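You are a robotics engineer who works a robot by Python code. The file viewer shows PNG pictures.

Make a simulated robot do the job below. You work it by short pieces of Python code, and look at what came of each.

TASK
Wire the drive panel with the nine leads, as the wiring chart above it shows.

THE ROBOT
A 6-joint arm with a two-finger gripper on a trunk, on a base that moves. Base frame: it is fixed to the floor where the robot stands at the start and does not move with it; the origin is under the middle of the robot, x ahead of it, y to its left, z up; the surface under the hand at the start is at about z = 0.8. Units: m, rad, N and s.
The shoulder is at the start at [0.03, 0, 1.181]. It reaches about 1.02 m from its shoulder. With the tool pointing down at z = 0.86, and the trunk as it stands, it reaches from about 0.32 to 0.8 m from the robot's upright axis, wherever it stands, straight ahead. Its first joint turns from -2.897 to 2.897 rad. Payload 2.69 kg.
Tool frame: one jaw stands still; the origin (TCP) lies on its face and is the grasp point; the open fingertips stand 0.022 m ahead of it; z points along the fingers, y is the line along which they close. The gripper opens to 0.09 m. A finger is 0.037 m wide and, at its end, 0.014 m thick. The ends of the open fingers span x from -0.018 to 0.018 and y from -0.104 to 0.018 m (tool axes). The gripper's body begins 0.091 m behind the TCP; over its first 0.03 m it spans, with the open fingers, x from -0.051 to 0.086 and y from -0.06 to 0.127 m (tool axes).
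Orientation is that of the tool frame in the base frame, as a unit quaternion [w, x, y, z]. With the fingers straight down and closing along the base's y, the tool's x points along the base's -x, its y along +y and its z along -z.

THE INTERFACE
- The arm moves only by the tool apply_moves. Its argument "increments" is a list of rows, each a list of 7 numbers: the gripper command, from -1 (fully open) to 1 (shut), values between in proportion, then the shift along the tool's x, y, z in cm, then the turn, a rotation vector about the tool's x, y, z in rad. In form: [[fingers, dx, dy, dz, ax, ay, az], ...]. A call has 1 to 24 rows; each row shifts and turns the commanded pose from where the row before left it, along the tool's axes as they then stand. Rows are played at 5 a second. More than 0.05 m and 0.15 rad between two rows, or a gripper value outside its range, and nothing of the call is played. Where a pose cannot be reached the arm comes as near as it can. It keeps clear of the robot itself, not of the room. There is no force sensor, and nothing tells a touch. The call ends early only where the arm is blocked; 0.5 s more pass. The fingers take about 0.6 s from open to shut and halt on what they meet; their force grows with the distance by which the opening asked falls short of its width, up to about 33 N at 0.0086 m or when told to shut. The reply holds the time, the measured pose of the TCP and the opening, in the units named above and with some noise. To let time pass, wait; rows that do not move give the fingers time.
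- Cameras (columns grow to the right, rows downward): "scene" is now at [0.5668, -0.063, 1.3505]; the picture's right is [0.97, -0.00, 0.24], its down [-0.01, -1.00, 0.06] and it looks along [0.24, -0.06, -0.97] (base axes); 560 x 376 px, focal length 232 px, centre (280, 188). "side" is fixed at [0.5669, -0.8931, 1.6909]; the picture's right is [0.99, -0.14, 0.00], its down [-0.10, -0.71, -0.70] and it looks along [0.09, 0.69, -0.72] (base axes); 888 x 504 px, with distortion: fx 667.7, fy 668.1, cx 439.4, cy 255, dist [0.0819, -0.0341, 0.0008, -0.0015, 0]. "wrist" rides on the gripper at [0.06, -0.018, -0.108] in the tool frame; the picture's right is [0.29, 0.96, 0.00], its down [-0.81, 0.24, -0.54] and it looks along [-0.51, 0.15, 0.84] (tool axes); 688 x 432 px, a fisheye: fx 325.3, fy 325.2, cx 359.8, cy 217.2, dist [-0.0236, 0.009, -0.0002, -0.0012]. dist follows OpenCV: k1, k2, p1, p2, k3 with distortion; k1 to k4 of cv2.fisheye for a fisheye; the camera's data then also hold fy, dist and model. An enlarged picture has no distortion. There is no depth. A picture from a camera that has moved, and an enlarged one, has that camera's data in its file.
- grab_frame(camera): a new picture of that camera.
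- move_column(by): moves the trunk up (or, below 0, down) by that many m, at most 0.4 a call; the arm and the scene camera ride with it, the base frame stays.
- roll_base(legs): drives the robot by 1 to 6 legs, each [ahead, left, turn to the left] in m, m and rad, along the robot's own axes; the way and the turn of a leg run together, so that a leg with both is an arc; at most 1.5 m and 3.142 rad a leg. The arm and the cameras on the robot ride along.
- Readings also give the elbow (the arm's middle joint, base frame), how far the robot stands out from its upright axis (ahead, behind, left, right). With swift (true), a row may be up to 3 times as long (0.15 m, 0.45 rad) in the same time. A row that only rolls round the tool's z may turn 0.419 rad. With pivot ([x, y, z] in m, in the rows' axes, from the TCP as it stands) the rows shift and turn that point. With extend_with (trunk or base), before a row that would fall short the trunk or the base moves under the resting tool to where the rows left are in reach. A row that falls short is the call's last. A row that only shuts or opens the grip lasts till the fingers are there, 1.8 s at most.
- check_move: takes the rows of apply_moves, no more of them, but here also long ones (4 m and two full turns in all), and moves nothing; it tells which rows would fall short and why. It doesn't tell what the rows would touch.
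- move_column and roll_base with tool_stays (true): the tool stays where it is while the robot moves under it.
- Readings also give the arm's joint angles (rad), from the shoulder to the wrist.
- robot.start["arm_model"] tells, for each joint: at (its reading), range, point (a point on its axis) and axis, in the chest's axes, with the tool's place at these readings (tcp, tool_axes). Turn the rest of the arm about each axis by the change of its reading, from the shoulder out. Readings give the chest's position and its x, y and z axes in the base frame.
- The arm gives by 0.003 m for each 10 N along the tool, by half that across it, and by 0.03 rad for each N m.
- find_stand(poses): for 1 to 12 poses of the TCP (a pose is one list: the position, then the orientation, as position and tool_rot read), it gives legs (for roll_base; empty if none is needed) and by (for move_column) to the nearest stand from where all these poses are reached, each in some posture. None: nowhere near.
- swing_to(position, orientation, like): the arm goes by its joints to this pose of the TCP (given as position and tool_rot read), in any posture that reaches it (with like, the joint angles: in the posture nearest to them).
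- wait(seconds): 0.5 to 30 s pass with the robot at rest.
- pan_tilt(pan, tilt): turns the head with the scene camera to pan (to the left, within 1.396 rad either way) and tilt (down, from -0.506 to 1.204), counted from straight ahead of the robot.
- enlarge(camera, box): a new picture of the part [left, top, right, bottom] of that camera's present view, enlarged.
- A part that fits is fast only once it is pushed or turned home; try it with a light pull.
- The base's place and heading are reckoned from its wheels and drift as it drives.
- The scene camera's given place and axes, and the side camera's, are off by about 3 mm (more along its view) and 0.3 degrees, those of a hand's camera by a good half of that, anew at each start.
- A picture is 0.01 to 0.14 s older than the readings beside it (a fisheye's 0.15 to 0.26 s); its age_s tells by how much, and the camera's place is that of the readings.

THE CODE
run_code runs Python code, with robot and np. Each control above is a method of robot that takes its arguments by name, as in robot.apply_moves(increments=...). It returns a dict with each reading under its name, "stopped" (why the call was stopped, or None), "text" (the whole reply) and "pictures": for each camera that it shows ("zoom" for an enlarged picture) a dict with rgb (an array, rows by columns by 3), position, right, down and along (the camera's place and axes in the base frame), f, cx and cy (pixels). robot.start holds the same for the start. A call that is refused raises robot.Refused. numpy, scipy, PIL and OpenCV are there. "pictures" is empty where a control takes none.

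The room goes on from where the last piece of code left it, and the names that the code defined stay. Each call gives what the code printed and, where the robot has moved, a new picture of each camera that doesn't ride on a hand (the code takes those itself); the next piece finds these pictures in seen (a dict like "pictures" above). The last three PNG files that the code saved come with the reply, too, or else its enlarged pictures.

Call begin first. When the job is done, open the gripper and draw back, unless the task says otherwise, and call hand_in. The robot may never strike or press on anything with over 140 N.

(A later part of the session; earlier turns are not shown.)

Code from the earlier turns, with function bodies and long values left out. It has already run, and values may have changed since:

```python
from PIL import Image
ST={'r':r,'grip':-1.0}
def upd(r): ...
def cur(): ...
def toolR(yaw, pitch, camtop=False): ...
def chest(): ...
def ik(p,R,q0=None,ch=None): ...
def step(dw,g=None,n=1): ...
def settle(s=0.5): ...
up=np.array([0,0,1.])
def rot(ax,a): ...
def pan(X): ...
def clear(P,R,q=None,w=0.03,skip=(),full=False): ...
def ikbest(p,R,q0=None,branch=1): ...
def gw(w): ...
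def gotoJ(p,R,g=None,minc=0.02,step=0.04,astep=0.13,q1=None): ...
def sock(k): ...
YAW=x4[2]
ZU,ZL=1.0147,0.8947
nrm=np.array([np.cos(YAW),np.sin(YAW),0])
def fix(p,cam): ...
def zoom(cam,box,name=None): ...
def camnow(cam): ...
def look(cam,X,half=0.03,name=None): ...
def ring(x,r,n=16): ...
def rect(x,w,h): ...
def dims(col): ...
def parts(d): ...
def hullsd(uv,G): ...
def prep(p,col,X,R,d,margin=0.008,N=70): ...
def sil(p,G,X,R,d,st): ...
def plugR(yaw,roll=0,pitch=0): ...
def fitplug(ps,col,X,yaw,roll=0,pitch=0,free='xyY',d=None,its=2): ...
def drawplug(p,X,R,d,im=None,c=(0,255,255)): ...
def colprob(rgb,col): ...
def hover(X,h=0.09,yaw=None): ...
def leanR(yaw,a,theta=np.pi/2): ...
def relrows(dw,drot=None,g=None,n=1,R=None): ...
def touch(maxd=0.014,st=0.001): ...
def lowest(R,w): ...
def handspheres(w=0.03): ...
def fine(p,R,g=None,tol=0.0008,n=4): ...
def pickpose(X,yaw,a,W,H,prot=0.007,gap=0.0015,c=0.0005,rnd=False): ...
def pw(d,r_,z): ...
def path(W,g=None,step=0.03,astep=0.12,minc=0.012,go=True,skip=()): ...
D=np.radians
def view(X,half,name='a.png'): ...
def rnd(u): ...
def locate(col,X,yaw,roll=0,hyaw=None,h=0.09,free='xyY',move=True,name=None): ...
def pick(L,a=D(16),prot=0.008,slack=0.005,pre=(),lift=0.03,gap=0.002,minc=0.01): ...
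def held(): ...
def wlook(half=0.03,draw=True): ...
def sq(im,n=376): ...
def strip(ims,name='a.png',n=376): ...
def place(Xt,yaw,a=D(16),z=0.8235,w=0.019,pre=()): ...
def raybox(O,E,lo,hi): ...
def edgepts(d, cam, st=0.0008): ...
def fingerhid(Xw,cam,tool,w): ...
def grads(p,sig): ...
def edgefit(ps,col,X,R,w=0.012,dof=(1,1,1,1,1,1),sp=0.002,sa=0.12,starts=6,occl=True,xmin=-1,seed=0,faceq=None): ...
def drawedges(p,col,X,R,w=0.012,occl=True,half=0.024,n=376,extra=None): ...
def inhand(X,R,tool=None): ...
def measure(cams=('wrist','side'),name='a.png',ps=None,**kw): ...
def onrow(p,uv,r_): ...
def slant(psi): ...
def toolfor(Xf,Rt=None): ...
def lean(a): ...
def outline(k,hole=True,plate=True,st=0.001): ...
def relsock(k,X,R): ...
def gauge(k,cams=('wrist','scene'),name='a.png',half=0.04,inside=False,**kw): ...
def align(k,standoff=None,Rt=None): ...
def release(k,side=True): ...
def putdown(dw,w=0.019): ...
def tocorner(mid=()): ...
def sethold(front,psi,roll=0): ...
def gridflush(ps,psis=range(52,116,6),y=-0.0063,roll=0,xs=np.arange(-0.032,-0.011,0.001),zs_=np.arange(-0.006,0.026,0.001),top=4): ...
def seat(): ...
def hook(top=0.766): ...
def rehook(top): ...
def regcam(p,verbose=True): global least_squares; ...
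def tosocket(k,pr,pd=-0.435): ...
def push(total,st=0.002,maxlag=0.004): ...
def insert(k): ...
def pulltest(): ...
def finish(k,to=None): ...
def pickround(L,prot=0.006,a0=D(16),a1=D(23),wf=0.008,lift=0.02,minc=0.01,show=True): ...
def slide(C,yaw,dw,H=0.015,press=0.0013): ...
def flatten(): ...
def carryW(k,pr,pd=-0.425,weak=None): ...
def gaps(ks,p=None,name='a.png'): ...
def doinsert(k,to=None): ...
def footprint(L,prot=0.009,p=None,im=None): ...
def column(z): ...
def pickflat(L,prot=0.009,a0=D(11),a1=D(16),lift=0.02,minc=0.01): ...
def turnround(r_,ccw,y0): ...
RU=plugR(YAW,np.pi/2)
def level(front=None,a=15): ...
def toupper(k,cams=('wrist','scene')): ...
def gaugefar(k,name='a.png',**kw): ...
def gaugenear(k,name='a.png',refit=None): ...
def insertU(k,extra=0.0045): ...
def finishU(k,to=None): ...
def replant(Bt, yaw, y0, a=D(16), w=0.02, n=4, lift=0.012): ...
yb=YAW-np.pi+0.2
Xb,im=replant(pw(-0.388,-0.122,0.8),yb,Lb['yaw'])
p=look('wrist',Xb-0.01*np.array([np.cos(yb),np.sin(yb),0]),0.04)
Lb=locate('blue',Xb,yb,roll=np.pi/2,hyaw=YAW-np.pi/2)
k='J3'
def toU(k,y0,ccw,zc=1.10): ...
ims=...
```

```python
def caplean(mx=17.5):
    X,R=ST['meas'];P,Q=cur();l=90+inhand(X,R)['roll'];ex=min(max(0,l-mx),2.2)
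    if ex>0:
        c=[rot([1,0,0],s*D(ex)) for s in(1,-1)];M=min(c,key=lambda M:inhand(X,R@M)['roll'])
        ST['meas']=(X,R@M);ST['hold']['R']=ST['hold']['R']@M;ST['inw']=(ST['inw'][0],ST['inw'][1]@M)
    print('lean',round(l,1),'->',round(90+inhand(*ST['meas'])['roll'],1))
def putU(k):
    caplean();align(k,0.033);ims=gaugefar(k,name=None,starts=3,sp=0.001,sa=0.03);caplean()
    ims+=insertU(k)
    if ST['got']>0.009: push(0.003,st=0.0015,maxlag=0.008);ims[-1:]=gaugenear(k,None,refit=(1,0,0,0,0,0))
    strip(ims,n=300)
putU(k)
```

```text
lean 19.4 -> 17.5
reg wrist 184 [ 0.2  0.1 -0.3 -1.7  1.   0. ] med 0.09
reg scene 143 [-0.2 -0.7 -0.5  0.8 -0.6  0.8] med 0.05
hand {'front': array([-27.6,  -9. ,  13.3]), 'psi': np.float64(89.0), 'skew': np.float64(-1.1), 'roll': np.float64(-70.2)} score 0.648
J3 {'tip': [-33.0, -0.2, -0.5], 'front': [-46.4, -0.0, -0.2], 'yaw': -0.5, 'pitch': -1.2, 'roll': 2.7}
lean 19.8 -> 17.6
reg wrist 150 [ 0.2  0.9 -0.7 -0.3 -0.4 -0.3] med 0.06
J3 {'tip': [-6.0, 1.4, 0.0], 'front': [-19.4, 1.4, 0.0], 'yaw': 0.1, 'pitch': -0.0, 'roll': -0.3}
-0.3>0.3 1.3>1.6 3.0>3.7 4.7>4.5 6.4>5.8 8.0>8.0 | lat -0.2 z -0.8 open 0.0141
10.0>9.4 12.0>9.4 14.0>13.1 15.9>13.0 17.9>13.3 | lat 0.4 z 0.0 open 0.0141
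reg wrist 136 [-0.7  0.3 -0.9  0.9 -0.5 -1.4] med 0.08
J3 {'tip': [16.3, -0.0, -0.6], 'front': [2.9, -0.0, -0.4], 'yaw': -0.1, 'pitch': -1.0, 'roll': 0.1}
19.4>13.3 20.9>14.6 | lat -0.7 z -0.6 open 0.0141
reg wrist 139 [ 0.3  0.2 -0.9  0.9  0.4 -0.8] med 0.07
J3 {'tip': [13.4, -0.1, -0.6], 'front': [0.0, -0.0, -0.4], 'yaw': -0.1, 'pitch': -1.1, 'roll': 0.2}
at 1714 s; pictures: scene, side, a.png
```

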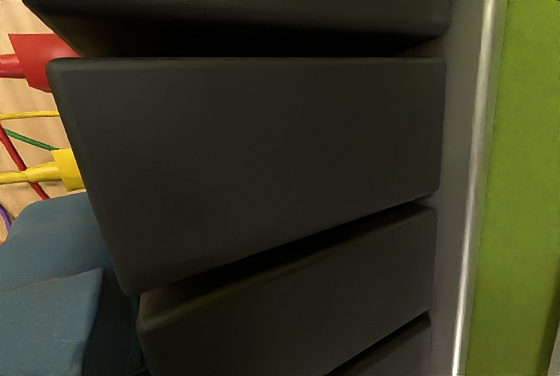

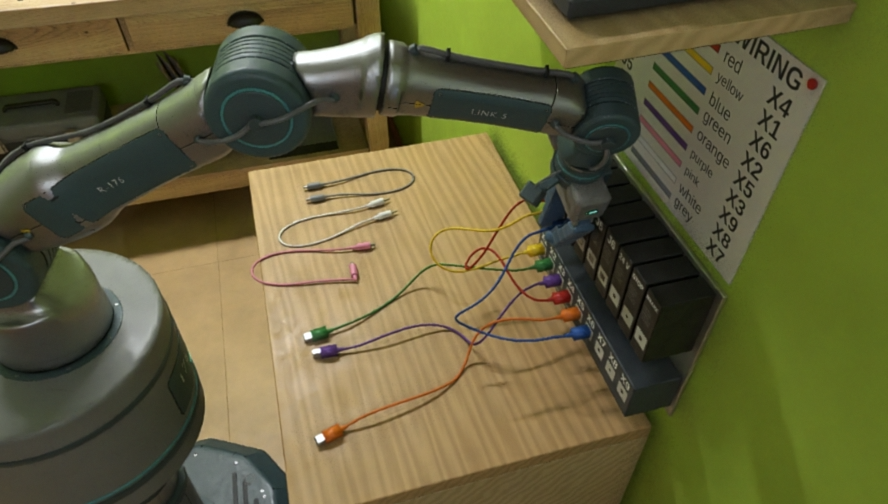

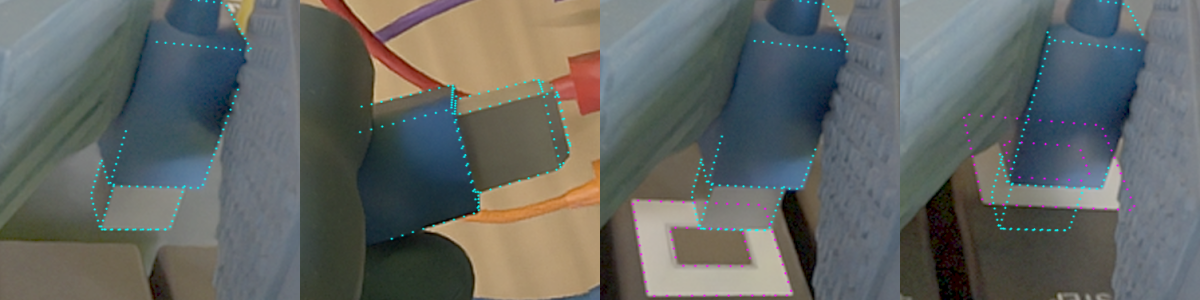

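```python
ok=finishU(k);print(ok)
if ok:
    ims=gaps(['J1','J2','J3'])
    column(0.98)
    Lg=locate('green',pw(-0.40,0.133,0.8),YAW+np.pi+0.2,roll=np.pi/2,hyaw=YAW)
    Lp=locate('purple',pw(-0.39,0.095,0.8),YAW+np.pi,roll=0,move=False)
    Image.fromarray(np.hstack([footprint(Lg),footprint(Lp)])).save('b.png')
```

```text
19.2>14.6 17.5>14.5 15.8>14.5 14.1>14.4 12.4>14.5 | lat -0.3 z -1.4 open 0.0141
15.0>14.6 17.6>14.7 | lat -0.2 z -1.0 open 0.0141
14.9>14.7 | lat -0.2 z -1.1 open 0.0141
give 0.1
True
depth of shoulder (mm) {'J1': -0.0, 'J2': -0.0, 'J3': -0.1}
green {'x': 0.4509, 'y': -0.1964, 'z': 0.8065, 'Y': 3.3908, 'r': 1.5708, 'p': 0.0, 'rms': 0.056} [-0.4007  0.1357  0.8065]
purple {'x': 0.4654, 'y': -0.2324, 'z': 0.8075, 'Y': 3.211, 'r': 0.0, 'p': 0.0, 'rms': 0.0909} [-0.3913  0.098   0.8075]
at 1736 s; pictures: scene, side, a.png, b.png
```

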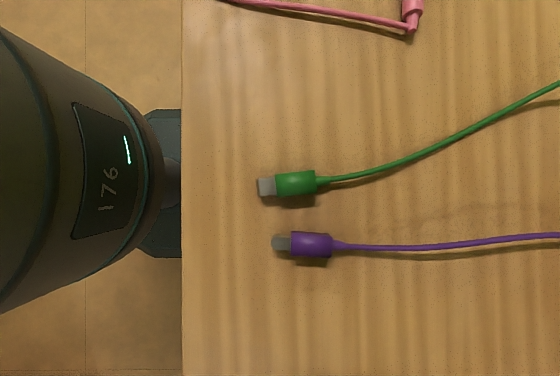

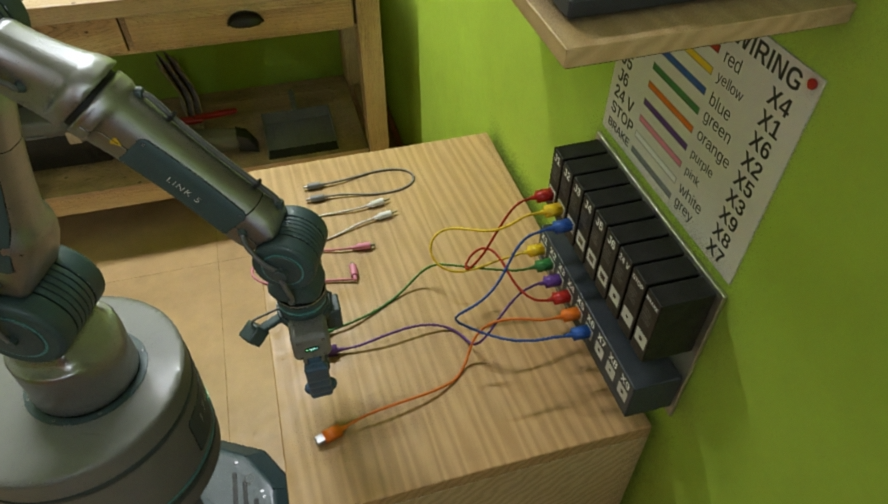

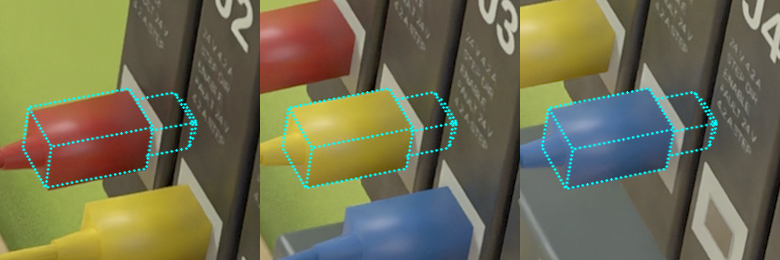

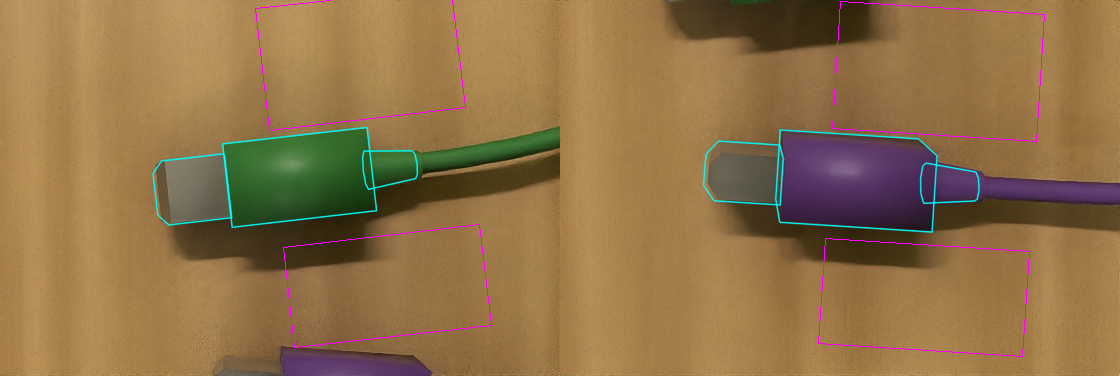

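```python
k='J4'
P,R=pickpose(Lg['X'],Lg['yaw'],D(11),0.015,0.013,0.010);print(ikbest(P,R))
ims=pickflat(Lg,prot=0.010);j6=ST['r']['joint angles'][6];print(j6)
if 0.0125<ST['r']['opening']<0.016:
    ims+=toU(k,Lg['yaw'],j6>0)
strip(ims)
```

```text
[-0.0635  0.2764  0.      2.3538 -0.3828  0.5344 -2.8608]
err [0.0003 0.0002 0.0001] [0.0014 0.0013 0.0005] opening 0.0148 0.0138 0.0138
-2.714
(array([ 0.253 ,  0.2751,  0.    ,  1.585 ,  0.1745,  1.3307, -0.3042]), (('fixed', 'table'), 0.0411), np.float64(0.7046308072894036))
(array([ 0.2714,  0.8004,  0.    ,  1.1383,  0.2965,  1.298 , -0.371 ]), (('dark', 'mods'), 0.0352), np.float64(1.081650231124695))
reg wrist 181 [-0.7 -0.2 -0.3 -1.5 -0.9  1. ] med 0.08
reg scene 165 [-0.1 -0.7 -0.5  1.  -0.6  1.1] med 0.07
hand {'front': array([-30.4,  -8.6,  14.6]), 'psi': np.float64(90.0), 'skew': np.float64(0.0), 'roll': np.float64(-71.3)} score 0.636
J4 {'tip': [-40.0, -1.2, -1.4], 'front': [-53.4, -1.3, -1.4], 'yaw': 0.1, 'pitch': -0.2, 'roll': 1.5}
at 1772 s; pictures: scene, side, a.png
```

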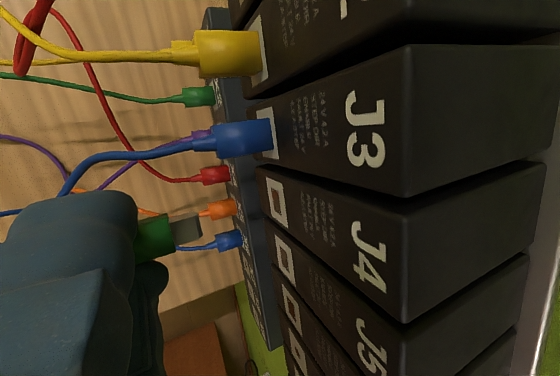

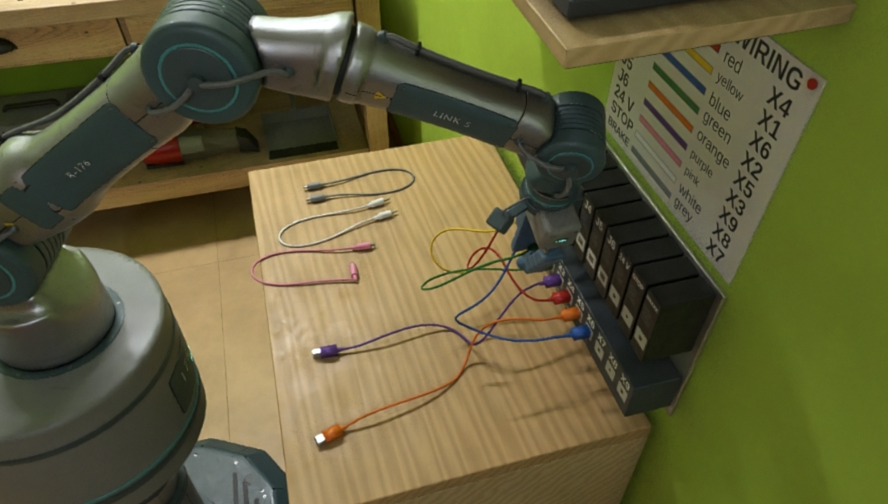

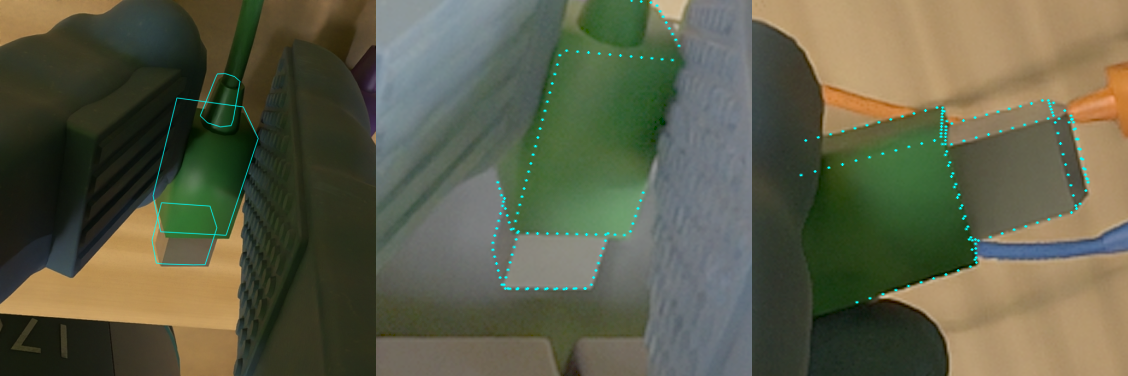

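```python
putU(k)
```

```text
lean 18.7 -> 17.5
reg wrist 201 [-0.8 -0.3 -1.1 -1.2 -1.4 -0.2] med 0.08
reg scene 142 [-0.2 -0.6 -0.5  1.  -0.8  0.9] med 0.06
hand {'front': array([-28.9,  -9.2,  14. ]), 'psi': np.float64(91.5), 'skew': np.float64(0.6), 'roll': np.float64(-71.2)} score 0.629
J4 {'tip': [-32.6, 1.2, 0.6], 'front': [-46.0, 1.2, 0.2], 'yaw': 0.1, 'pitch': 1.4, 'roll': 1.6}
lean 18.8 -> 17.5
reg wrist 155 [-0.3  0.2 -0.5 -0.5 -1.   0.6] med 0.06
J4 {'tip': [-6.9, 0.0, 0.8], 'front': [-20.3, -0.0, 0.8], 'yaw': 0.2, 'pitch': 0.1, 'roll': -0.1}
-0.3>-0.5 1.3>2.0 3.0>3.5 4.7>4.0 6.4>6.7 8.0>7.1 | lat -0.6 z 1.0 open 0.0138
10.0>8.3 12.0>9.2 14.0>11.5 15.9>12.4 17.9>12.5 | lat -0.4 z 1.2 open 0.0138
reg wrist 134 [-0.7 -0.8 -0.1  0.2 -0.3 -1.7] med 0.06
J4 {'tip': [13.0, 0.2, 0.1], 'front': [-0.4, 0.2, 0.2], 'yaw': -0.3, 'pitch': -0.5, 'roll': -0.1}
19.4>12.7 20.9>15.6 | lat -0.5 z 1.0 open 0.0135
reg wrist 151 [ 0.1 -0.5 -0.7  1.   0.1  1.4] med 0.06
J4 {'tip': [13.3, 0.0, -0.5], 'front': [-0.1, 0.1, -0.3], 'yaw': -0.2, 'pitch': -0.8, 'roll': -0.1}
at 1791 s; pictures: scene, side, a.png
```

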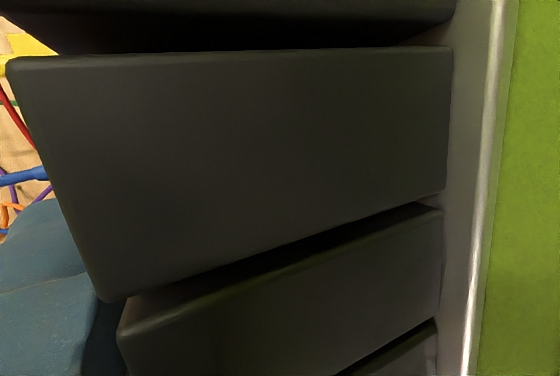

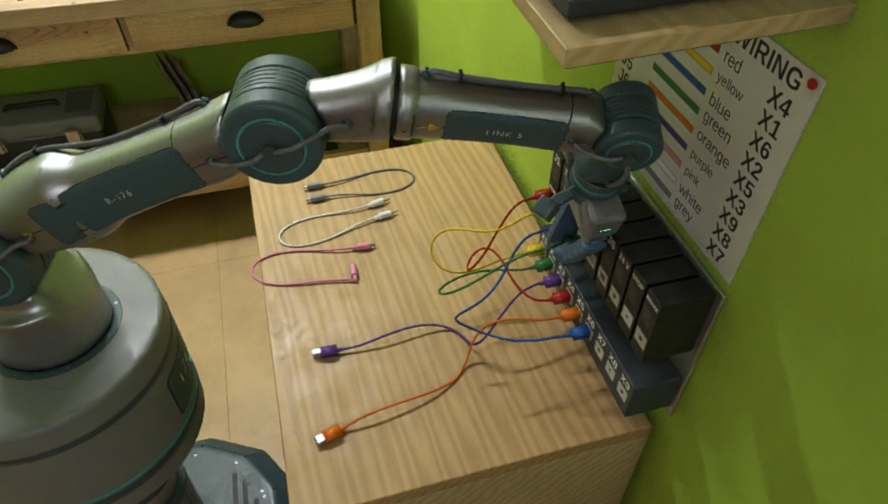

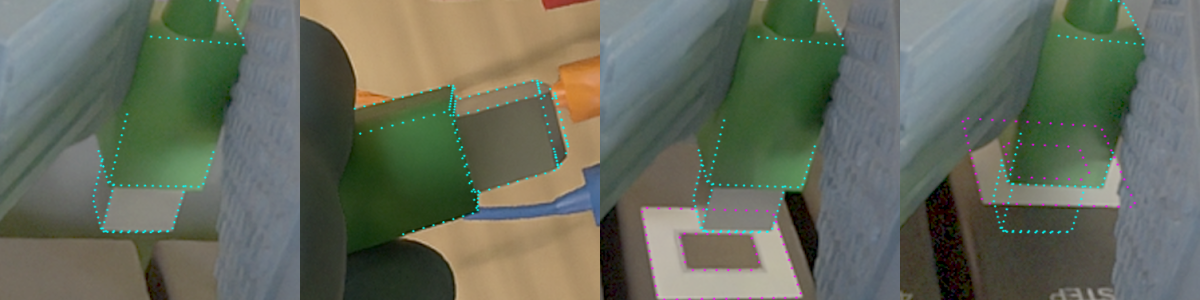

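```python
ok=finishU(k);print(ok)
if ok:
    ims=gaps(['J2','J3','J4'])
    column(0.98)
    Lo=locate('orange',pw(-0.40,-0.055,0.8),YAW+np.pi+0.25,roll=np.pi/2,hyaw=YAW-np.pi/2)
    Image.fromarray(footprint(Lo)).save('b.png')
    for kk in('J5','J6','24V','STOP','BRAKE'):
        R=leanR(YAW,D(17));P=sock(kk)-R@[-0.029,-0.009,0.014]
        for zc in(1.10,1.2,1.3):
            ch=chest();
            try:
                ch2=(np.array([ch[0][0],ch[0][1],zc]),)+tuple(ch[1:]);q,e=ik(P,R,np.array([0.3,0.8,0,1.1,0.3,1.3,-0.3]),ch2);print(kk,zc,np.round(q,2),round(e,4))
            except Exception as ex: print(ex,ch);break
```

```text
19.0>15.5 17.2>15.5 15.3>15.4 13.4>14.4 | lat -0.8 z -0.3 open 0.0135
16.0>14.4 18.6>14.5 | lat -0.8 z -0.0 open 0.0135
15.9>14.5 | lat -0.9 z -0.1 open 0.0135
give 1.2
True
depth of shoulder (mm) {'J2': -0.1, 'J3': -0.1, 'J4': -0.1}
orange {'x': 0.47, 'y': -0.3842, 'z': 0.8065, 'Y': 3.5379, 'r': 1.5708, 'p': 0.0, 'rms': 0.0967} [-0.4078 -0.053   0.8065]
J5 1.1 [ 0.3   1.05  0.    0.66  0.28  1.53 -0.33] 0.0
J5 1.2 [ 0.3   1.11  0.    0.8   0.29  1.33 -0.38] 0.0
J5 1.3 [ 0.3   1.24  0.    0.81  0.3   1.2  -0.43] 0.0
J6 1.1 [ 0.34  1.12  0.    0.51  0.28  1.61 -0.35] 0.0
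J6 1.2 [ 0.34  1.17  0.    0.69  0.28  1.4  -0.41] 0.0
J6 1.3 [ 0.34  1.29  0.    0.7   0.29  1.27 -0.45] 0.0
24V 1.1 [ 0.38  1.27  0.    0.2   0.28  1.77 -0.35] 0.0028
24V 1.2 [ 0.38  1.25  0.    0.53  0.27  1.49 -0.43] 0.0
24V 1.3 [ 0.38  1.37  0.    0.54  0.28  1.36 -0.47] 0.0
STOP 1.1 [ 0.43  1.27  0.    0.2   0.28  1.76 -0.39] 0.0141
STOP 1.2 [ 0.43  1.4   0.    0.2   0.27  1.66 -0.42] 0.0033
STOP 1.3 [ 0.43  1.53  0.    0.2   0.27  1.54 -0.46] 0.0025
BRAKE 1.1 [ 0.47  1.28  0.    0.2   0.27  1.74 -0.43] 0.0264
BRAKE 1.2 [ 0.47  1.4   0.    0.2   0.26  1.64 -0.46] 0.0156
BRAKE 1.3 [ 0.47  1.53  0.    0.2   0.26  1.52 -0.5 ] 0.0148
at 1812 s; pictures: scene, side, a.png, b.png
```

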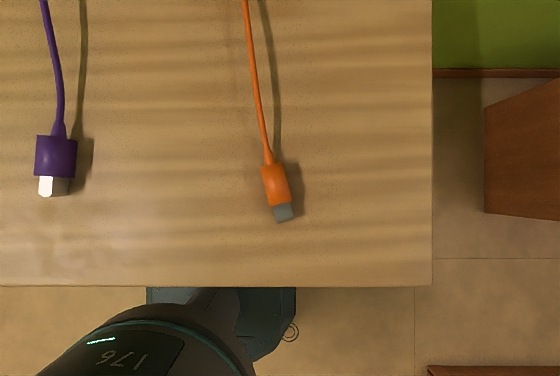

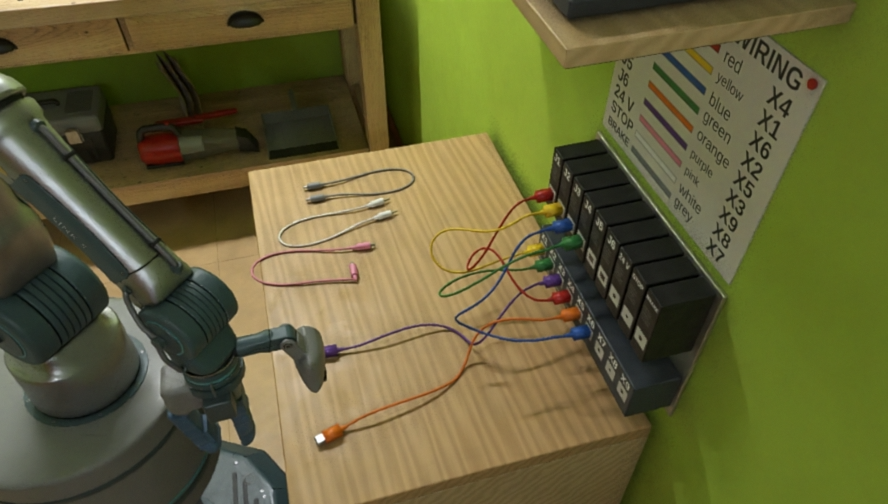

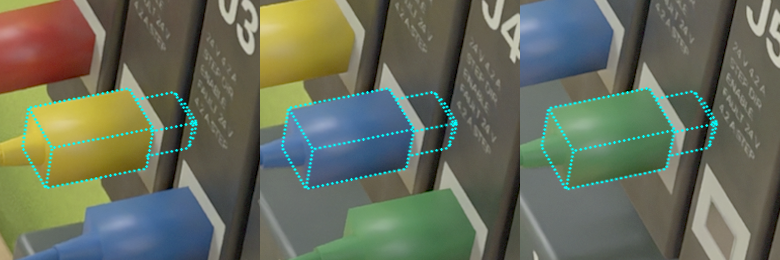

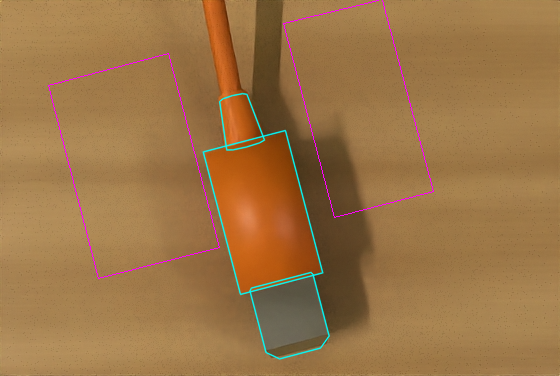

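```python
k='J5'
P,R=pickpose(Lo['X'],Lo['yaw'],D(16),0.015,0.013,0.009);print(ikbest(P,R))
ims=pickflat(Lo,prot=0.009);j6=ST['r']['joint angles'][6];print(j6)
if 0.0125<ST['r']['opening']<0.016:
    ims+=toU(k,Lo['yaw'],j6>0,zc=1.16)
strip(ims)
```

```text
None
err [ 0.0002 -0.0015  0.0006] [ 0.0013 -0.     -0.    ] opening 0.0147 0.014 0.014
2.967
(array([ 0.3966,  0.3401,  0.    ,  1.4818,  0.1629,  1.3914, -0.437 ]), (('fixed', 'table'), 0.0487), np.float64(0.5290683788037385))
(array([ 0.3206,  0.8838,  0.    ,  1.1412,  0.2983,  1.2284, -0.4427]), (('dark', 'mods'), 0.0352), np.float64(1.0170565238724205))
reg wrist 202 [ 0.2 -0.3 -1.6 -0.7 -0.7 -0.1] med 0.11
reg scene 178 [-0.2 -0.7 -0.5  1.  -0.   0.6] med 0.07
hand {'front': array([-32. ,  -8. ,  12.5]), 'psi': np.float64(87.6), 'skew': np.float64(-1.0), 'roll': np.float64(-75.5)} score 0.674
J5 {'tip': [-38.1, 2.1, -1.6], 'front': [-51.5, 2.1, -1.1], 'yaw': -0.2, 'pitch': -2.5, 'roll': -2.2}
at 1845 s; pictures: scene, side, a.png
```

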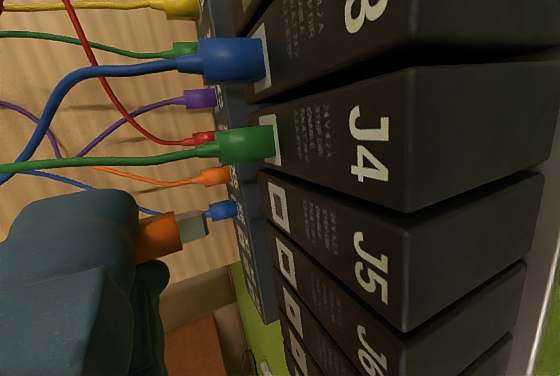

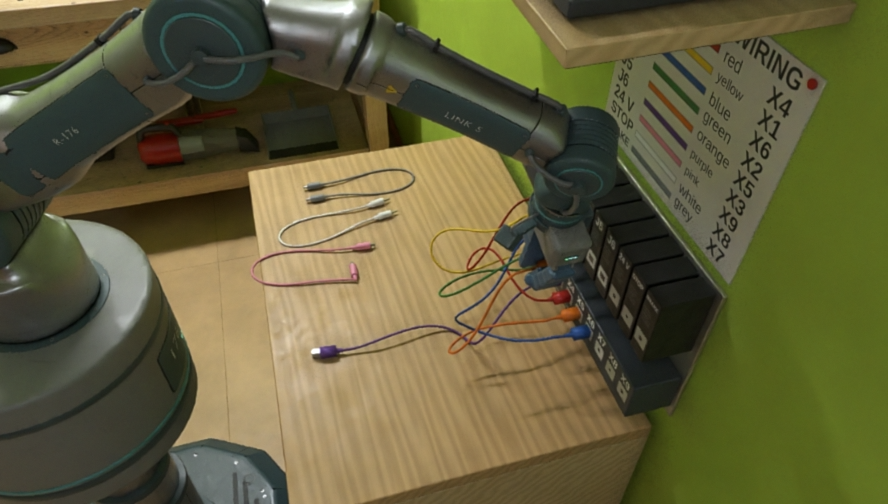

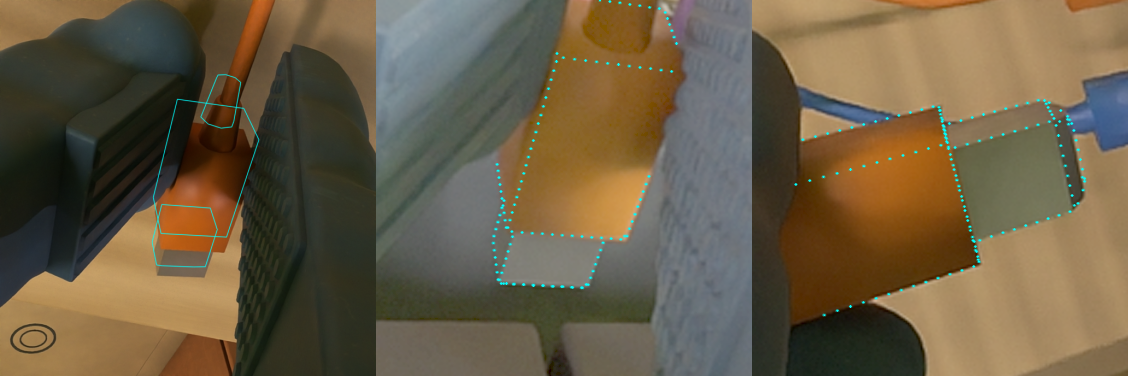

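```python
def putU(k):
    caplean();align(k,0.033);ims=gaugefar(k,name=None,starts=3,sp=0.001,sa=0.03);caplean()
    ims+=insertU(k);strip(ims,n=300)
putU(k)
```

```text
lean 14.5 -> 14.5
reg wrist 198 [-0.3 -0.7 -1.3  0.5 -1.   0. ] med 0.09
reg scene 183 [-0.2 -0.7 -0.6  0.8  0.2  0.9] med 0.07
hand {'front': array([-30.1,  -9.2,  13.9]), 'psi': np.float64(87.8), 'skew': np.float64(-0.8), 'roll': np.float64(-75.7)} score 0.695
J5 {'tip': [-32.9, 0.1, 0.3], 'front': [-46.3, -0.0, 0.3], 'yaw': 0.6, 'pitch': 0.2, 'roll': -0.3}
lean 14.3 -> 14.3
reg wrist 165 [ 0.6 -0.2 -0.7  1.5 -1.3  0.2] med 0.06
J5 {'tip': [-7.7, -0.8, 0.2], 'front': [-21.1, -0.8, 0.2], 'yaw': -0.0, 'pitch': 0.0, 'roll': -0.4}
-0.3>-0.6 1.3>1.6 3.0>2.2 4.7>4.2 6.4>5.4 8.0>6.9 | lat 2.0 z 0.3 open 0.014
10.0>8.0 12.0>9.5 14.0>12.2 15.9>12.6 17.9>13.7 | lat 1.9 z 1.2 open 0.014
reg wrist 162 [-0.4 -0.3 -0.9  1.9 -0.3 -0.5] med 0.05
J5 {'tip': [13.2, 0.2, -0.3], 'front': [-0.2, 0.2, -0.2], 'yaw': -0.0, 'pitch': -0.5, 'roll': 0.1}
at 1861 s; pictures: scene, side, a.png
```

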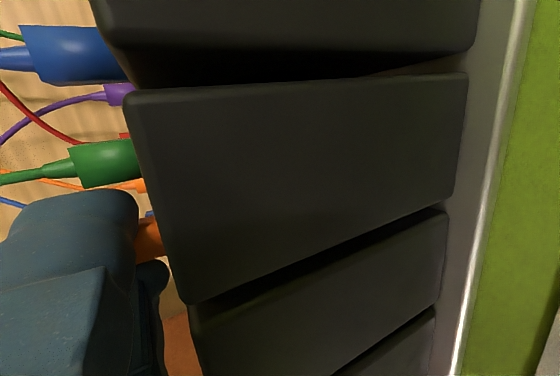

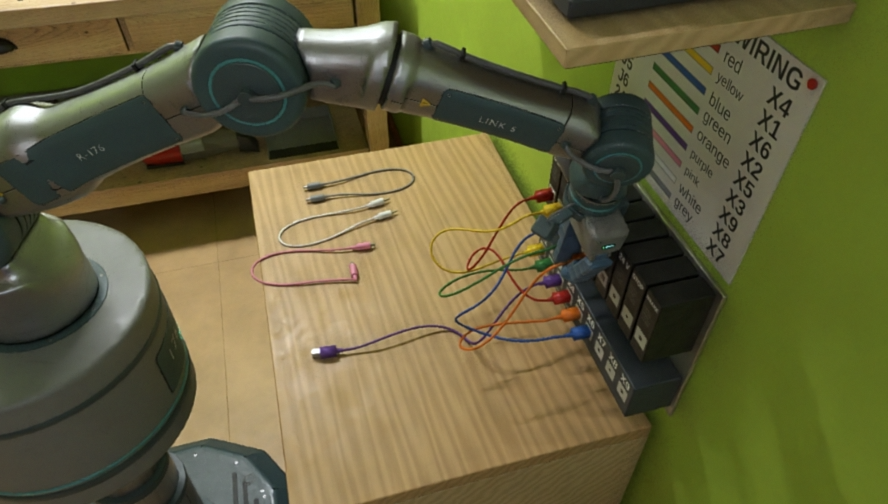

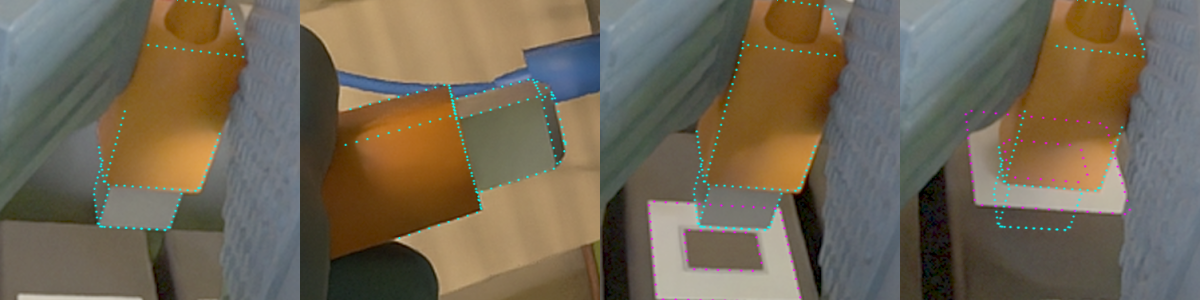

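```python
ok=finishU(k);print(ok)
if ok:
    ims=gaps(['J3','J4','J5'])
    column(0.98)
    Lp=locate('purple',Lp['X'],Lp['yaw'],roll=0,hyaw=YAW)
    Image.fromarray(footprint(Lp)).save('b.png')
```

```text
16.3>13.7 14.7>13.7 13.1>13.6 11.5>13.6 | lat 1.9 z 0.9 open 0.014
14.1>13.6 16.7>13.7 | lat 2.0 z 1.1 open 0.014
14.0>13.7 | lat 1.9 z 1.0 open 0.014
give 0.1
True
depth of shoulder (mm) {'J3': -0.1, 'J4': -0.1, 'J5': -0.2}
purple {'x': 0.4642, 'y': -0.2326, 'z': 0.8075, 'Y': 3.1562, 'r': 0.0, 'p': 0.0, 'rms': 0.0865} [-0.3925  0.098   0.8075]
at 1882 s; pictures: scene, side, a.png, b.png
```

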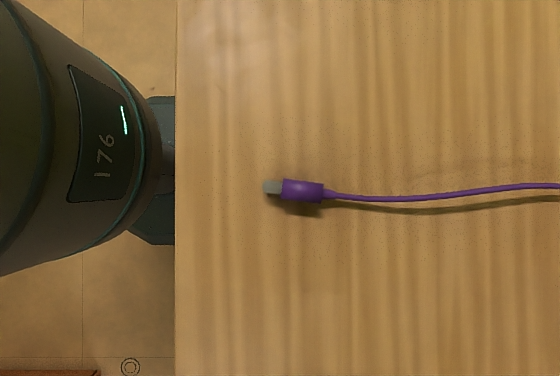

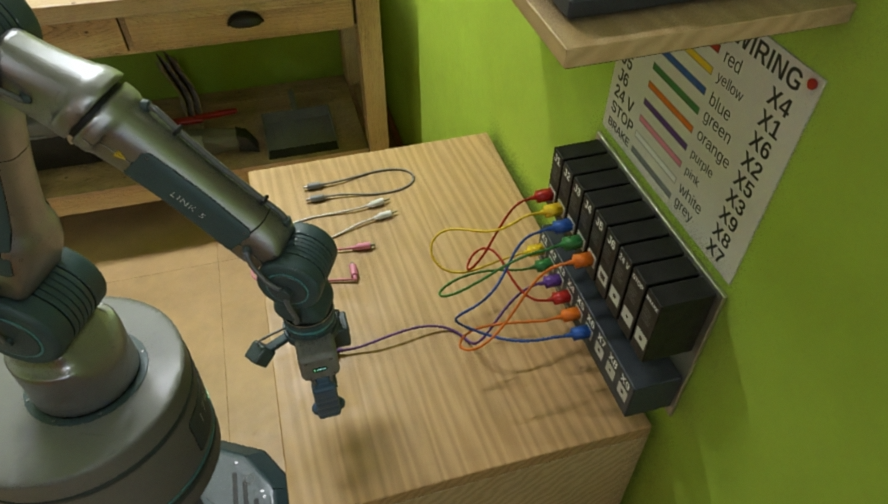

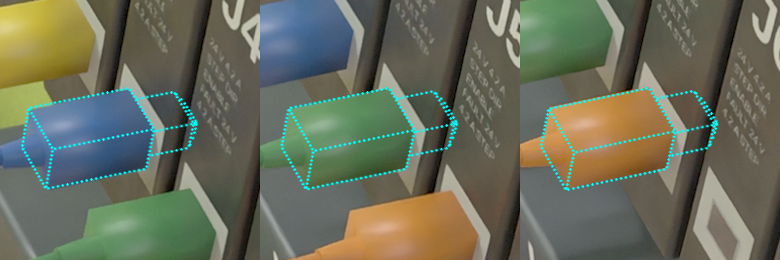

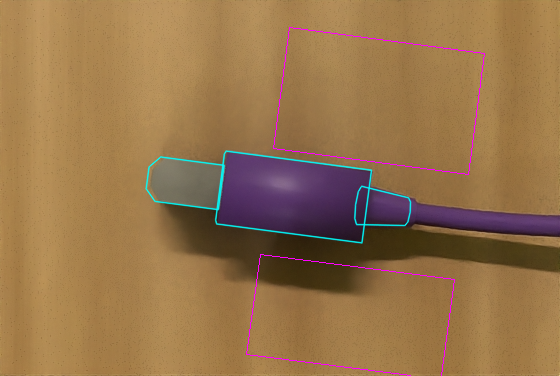

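```python
h=np.array([np.cos(Lp['yaw']),np.sin(Lp['yaw']),0]);R=toolR(Lp['yaw']-np.pi,np.pi/2);C=Lp['X']-h*0.012
P=np.array([C[0],C[1],0.8115+0.022])+R[:,1]*0.0095
gotoJ(P+[0,0,0.02],R,gw(0.045),minc=0.005);fine(P,R,n=4,tol=0.0005);print(cur()[0]-P)
ims=[look('wrist',C,0.03)['rgb']]
step(-R[:,1]*0.011,n=5);settle();ims.append(look('wrist',C,0.03)['rgb'])
step(-R[:,1]*0.009,n=4);settle();ims.append(look('wrist',C-R[:,1]*0.01,0.03)['rgb']);strip(ims)
```

```text
[ 0.0002 -0.0004 -0.0004]
at 1890 s; pictures: scene, side, a.png
```

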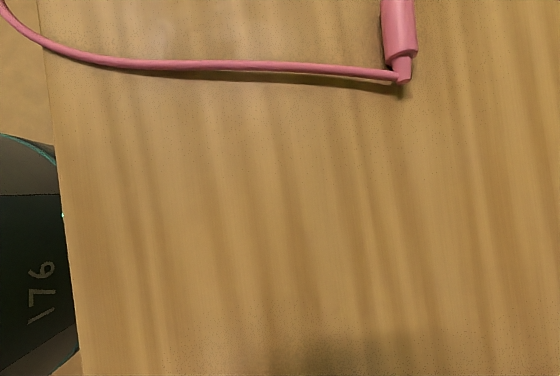

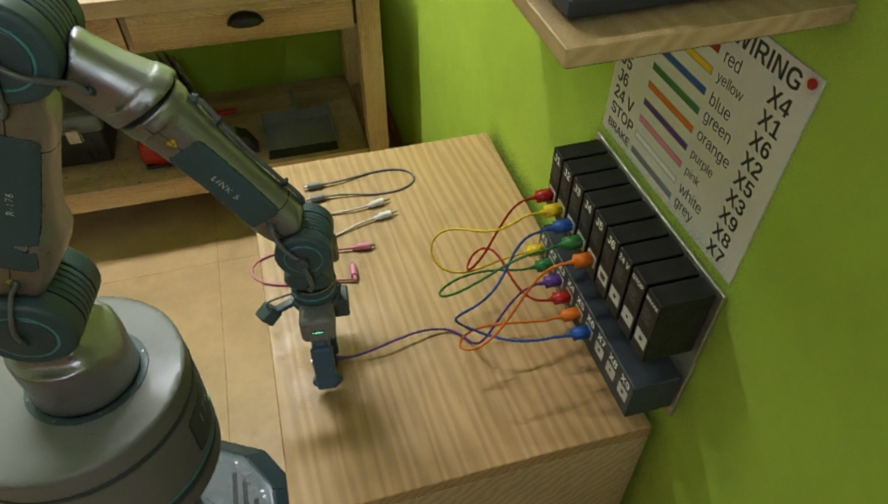

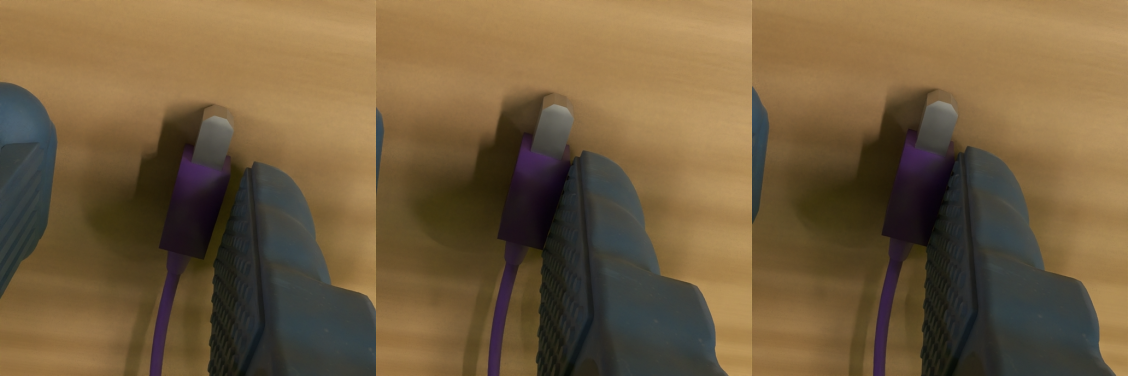

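```python
P,R=cur();print(P[2]-0.022);y=-R[:,1];C=C+y*0.017
ims=[]
step(y*0.004+up*0.0044,n=2);step(y*0.004+up*0.0026,n=2);settle();ims.append(look('wrist',C,0.03)['rgb']);print(cur()[0]-P)
step(y*0.004+up*0.0008,n=2);step(y*0.005,n=2);settle();ims.append(look('wrist',C+y*0.01,0.03)['rgb']);print(cur()[0]-P);strip(ims)
```

```text
0.8094
[ 0.0002 -0.0086  0.0085]
[ 0.0006 -0.0155  0.0091]
at 1894 s; pictures: scene, side, a.png
```

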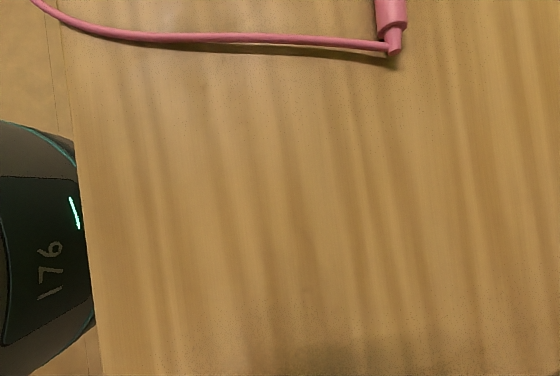

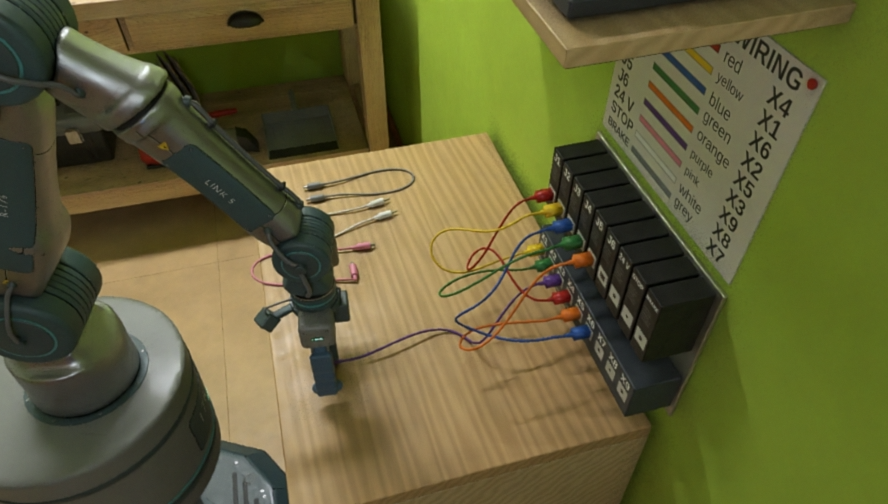

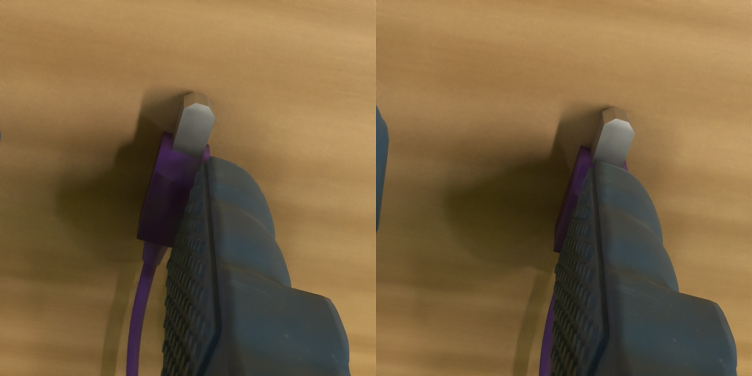

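```python
step([0,0,0.03],n=2)
Lp=locate('purple',Lp['X']+y*0.018,Lp['yaw'],roll=0,hyaw=YAW)
h=np.array([np.cos(Lp['yaw']),np.sin(Lp['yaw']),0]);R=leanR(Lp['yaw']-np.pi,D(6));C=Lp['X']-h*0.012;l=np.cross(up,-h)
E=np.array([C[0],C[1],0.815])+l*(0.0065-0.0025);P=E-R[:,2]*0.022
gotoJ(P+[0,0,0.02],R,gw(0.05),minc=0.005);print(fine(P+[0,0,0.002],R,n=5,tol=0.0005))
ims=[Lp['im'],look('wrist',C,0.025)['rgb']]
step([0,0,-0.0035],n=2);settle();print(cur()[0]-P);ims.append(look('wrist',C,0.025)['rgb'])
step(l*0.004,n=2);step(l*0.003-up*0.001,n=2);settle();print(cur()[0]-P);ims.append(look('wrist',C,0.025)['rgb']);strip(ims,n=300)
```

```text
purple {'x': 0.4633, 'y': -0.2536, 'z': 0.8075, 'Y': 3.1593, 'r': 0.0, 'p': 0.0, 'rms': 0.083} [-0.3964  0.0772  0.8075]
[0.0002 0.0006 0.0001]
[ 0.0005 -0.0002  0.0001]
[-0.0005  0.007  -0.0008]
at 1907 s; pictures: scene, side, a.png
```

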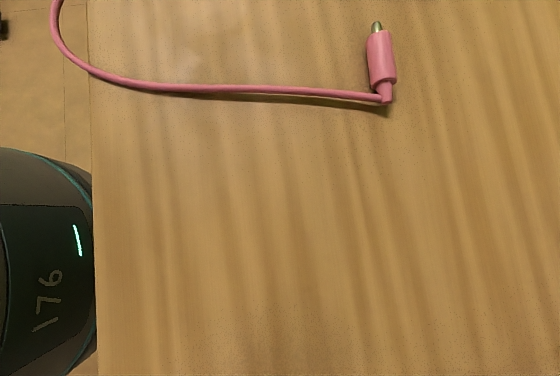

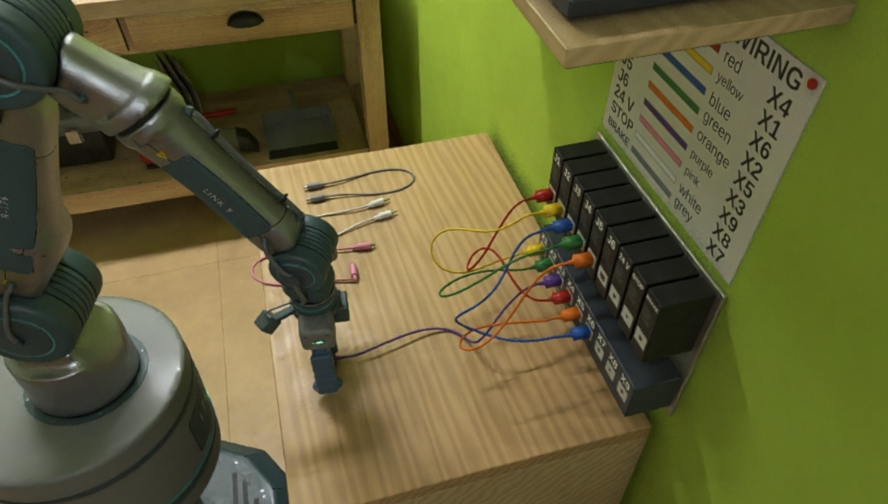

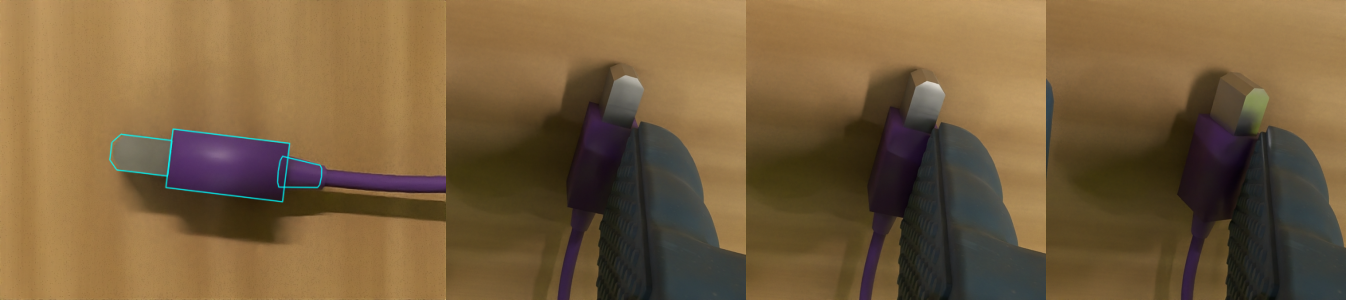

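```python
ims=[]
step(l*0.003-up*0.002,n=2);step(l*0.002-up*0.002,n=2);settle();print(cur()[0]-P);ims.append(look('wrist',C+l*0.006,0.025)['rgb'])
step(l*0.002-up*0.002,n=2);step(l*0.002-up*0.002,n=2);settle();print(cur()[0]-P);ims.append(look('wrist',C+l*0.01,0.025)['rgb']);strip(ims)
```

```text
[ 0.0006  0.0103 -0.0086]
[ 0.0001  0.0151 -0.0115]
at 1911 s; pictures: scene, side, a.png
```

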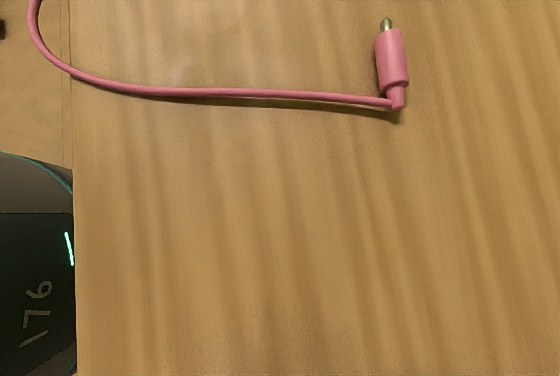

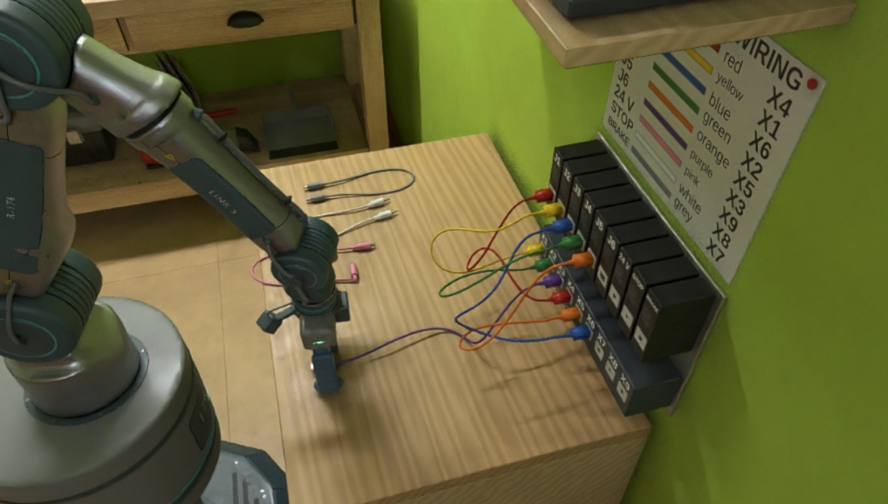

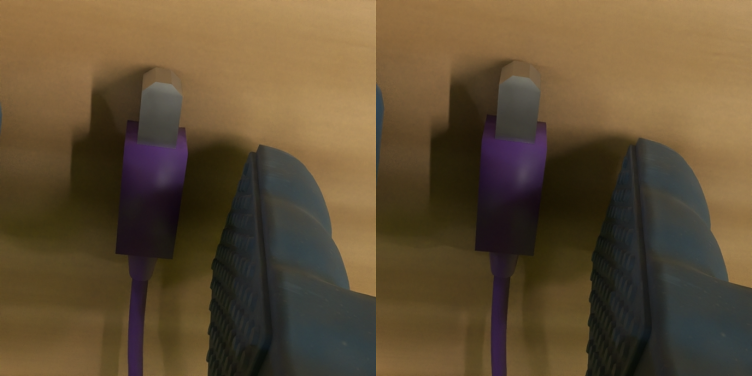

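```python
step([0,0,0.035],n=2)
Lp=locate('purple',Lp['X'],Lp['yaw'],roll=0,hyaw=YAW)
h=np.array([np.cos(Lp['yaw']),np.sin(Lp['yaw']),0]);R=leanR(Lp['yaw']-np.pi,D(6));C=Lp['X']-h*0.012;l=np.cross(up,-h)
E=np.array([C[0],C[1],0.815])+l*(0.0065-0.0047);P=E-R[:,2]*0.022
gotoJ(P+[0,0,0.02],R,gw(0.05),minc=0.005);print(fine(P+[0,0,0.002],R,n=5,tol=0.0005))
ims=[Lp['im']]
step([0,0,-0.003],n=2);settle();print(cur()[0]-P);ims.append(look('wrist',C,0.025)['rgb'])
step(l*0.004+up*0.0006,n=2);step(l*0.003,n=2);settle();print(cur()[0]-P);ims.append(look('wrist',C,0.025)['rgb'])
step(l*0.003-up*0.0008,n=2);settle();print(cur()[0]-P);ims.append(look('wrist',C,0.025)['rgb']);strip(ims,n=300)
```

```text
purple {'x': 0.4637, 'y': -0.2595, 'z': 0.8075, 'Y': 3.2818, 'r': 0.0, 'p': 0.0, 'rms': 0.0884} [-0.3968  0.0714  0.8075]
[0.0002 0.0008 0.0004]
[ 0.0003 -0.0009  0.0008]
[-0.0004  0.0035  0.0004]
[-0.0003  0.0097 -0.0003]
at 1925 s; pictures: scene, side, a.png
```

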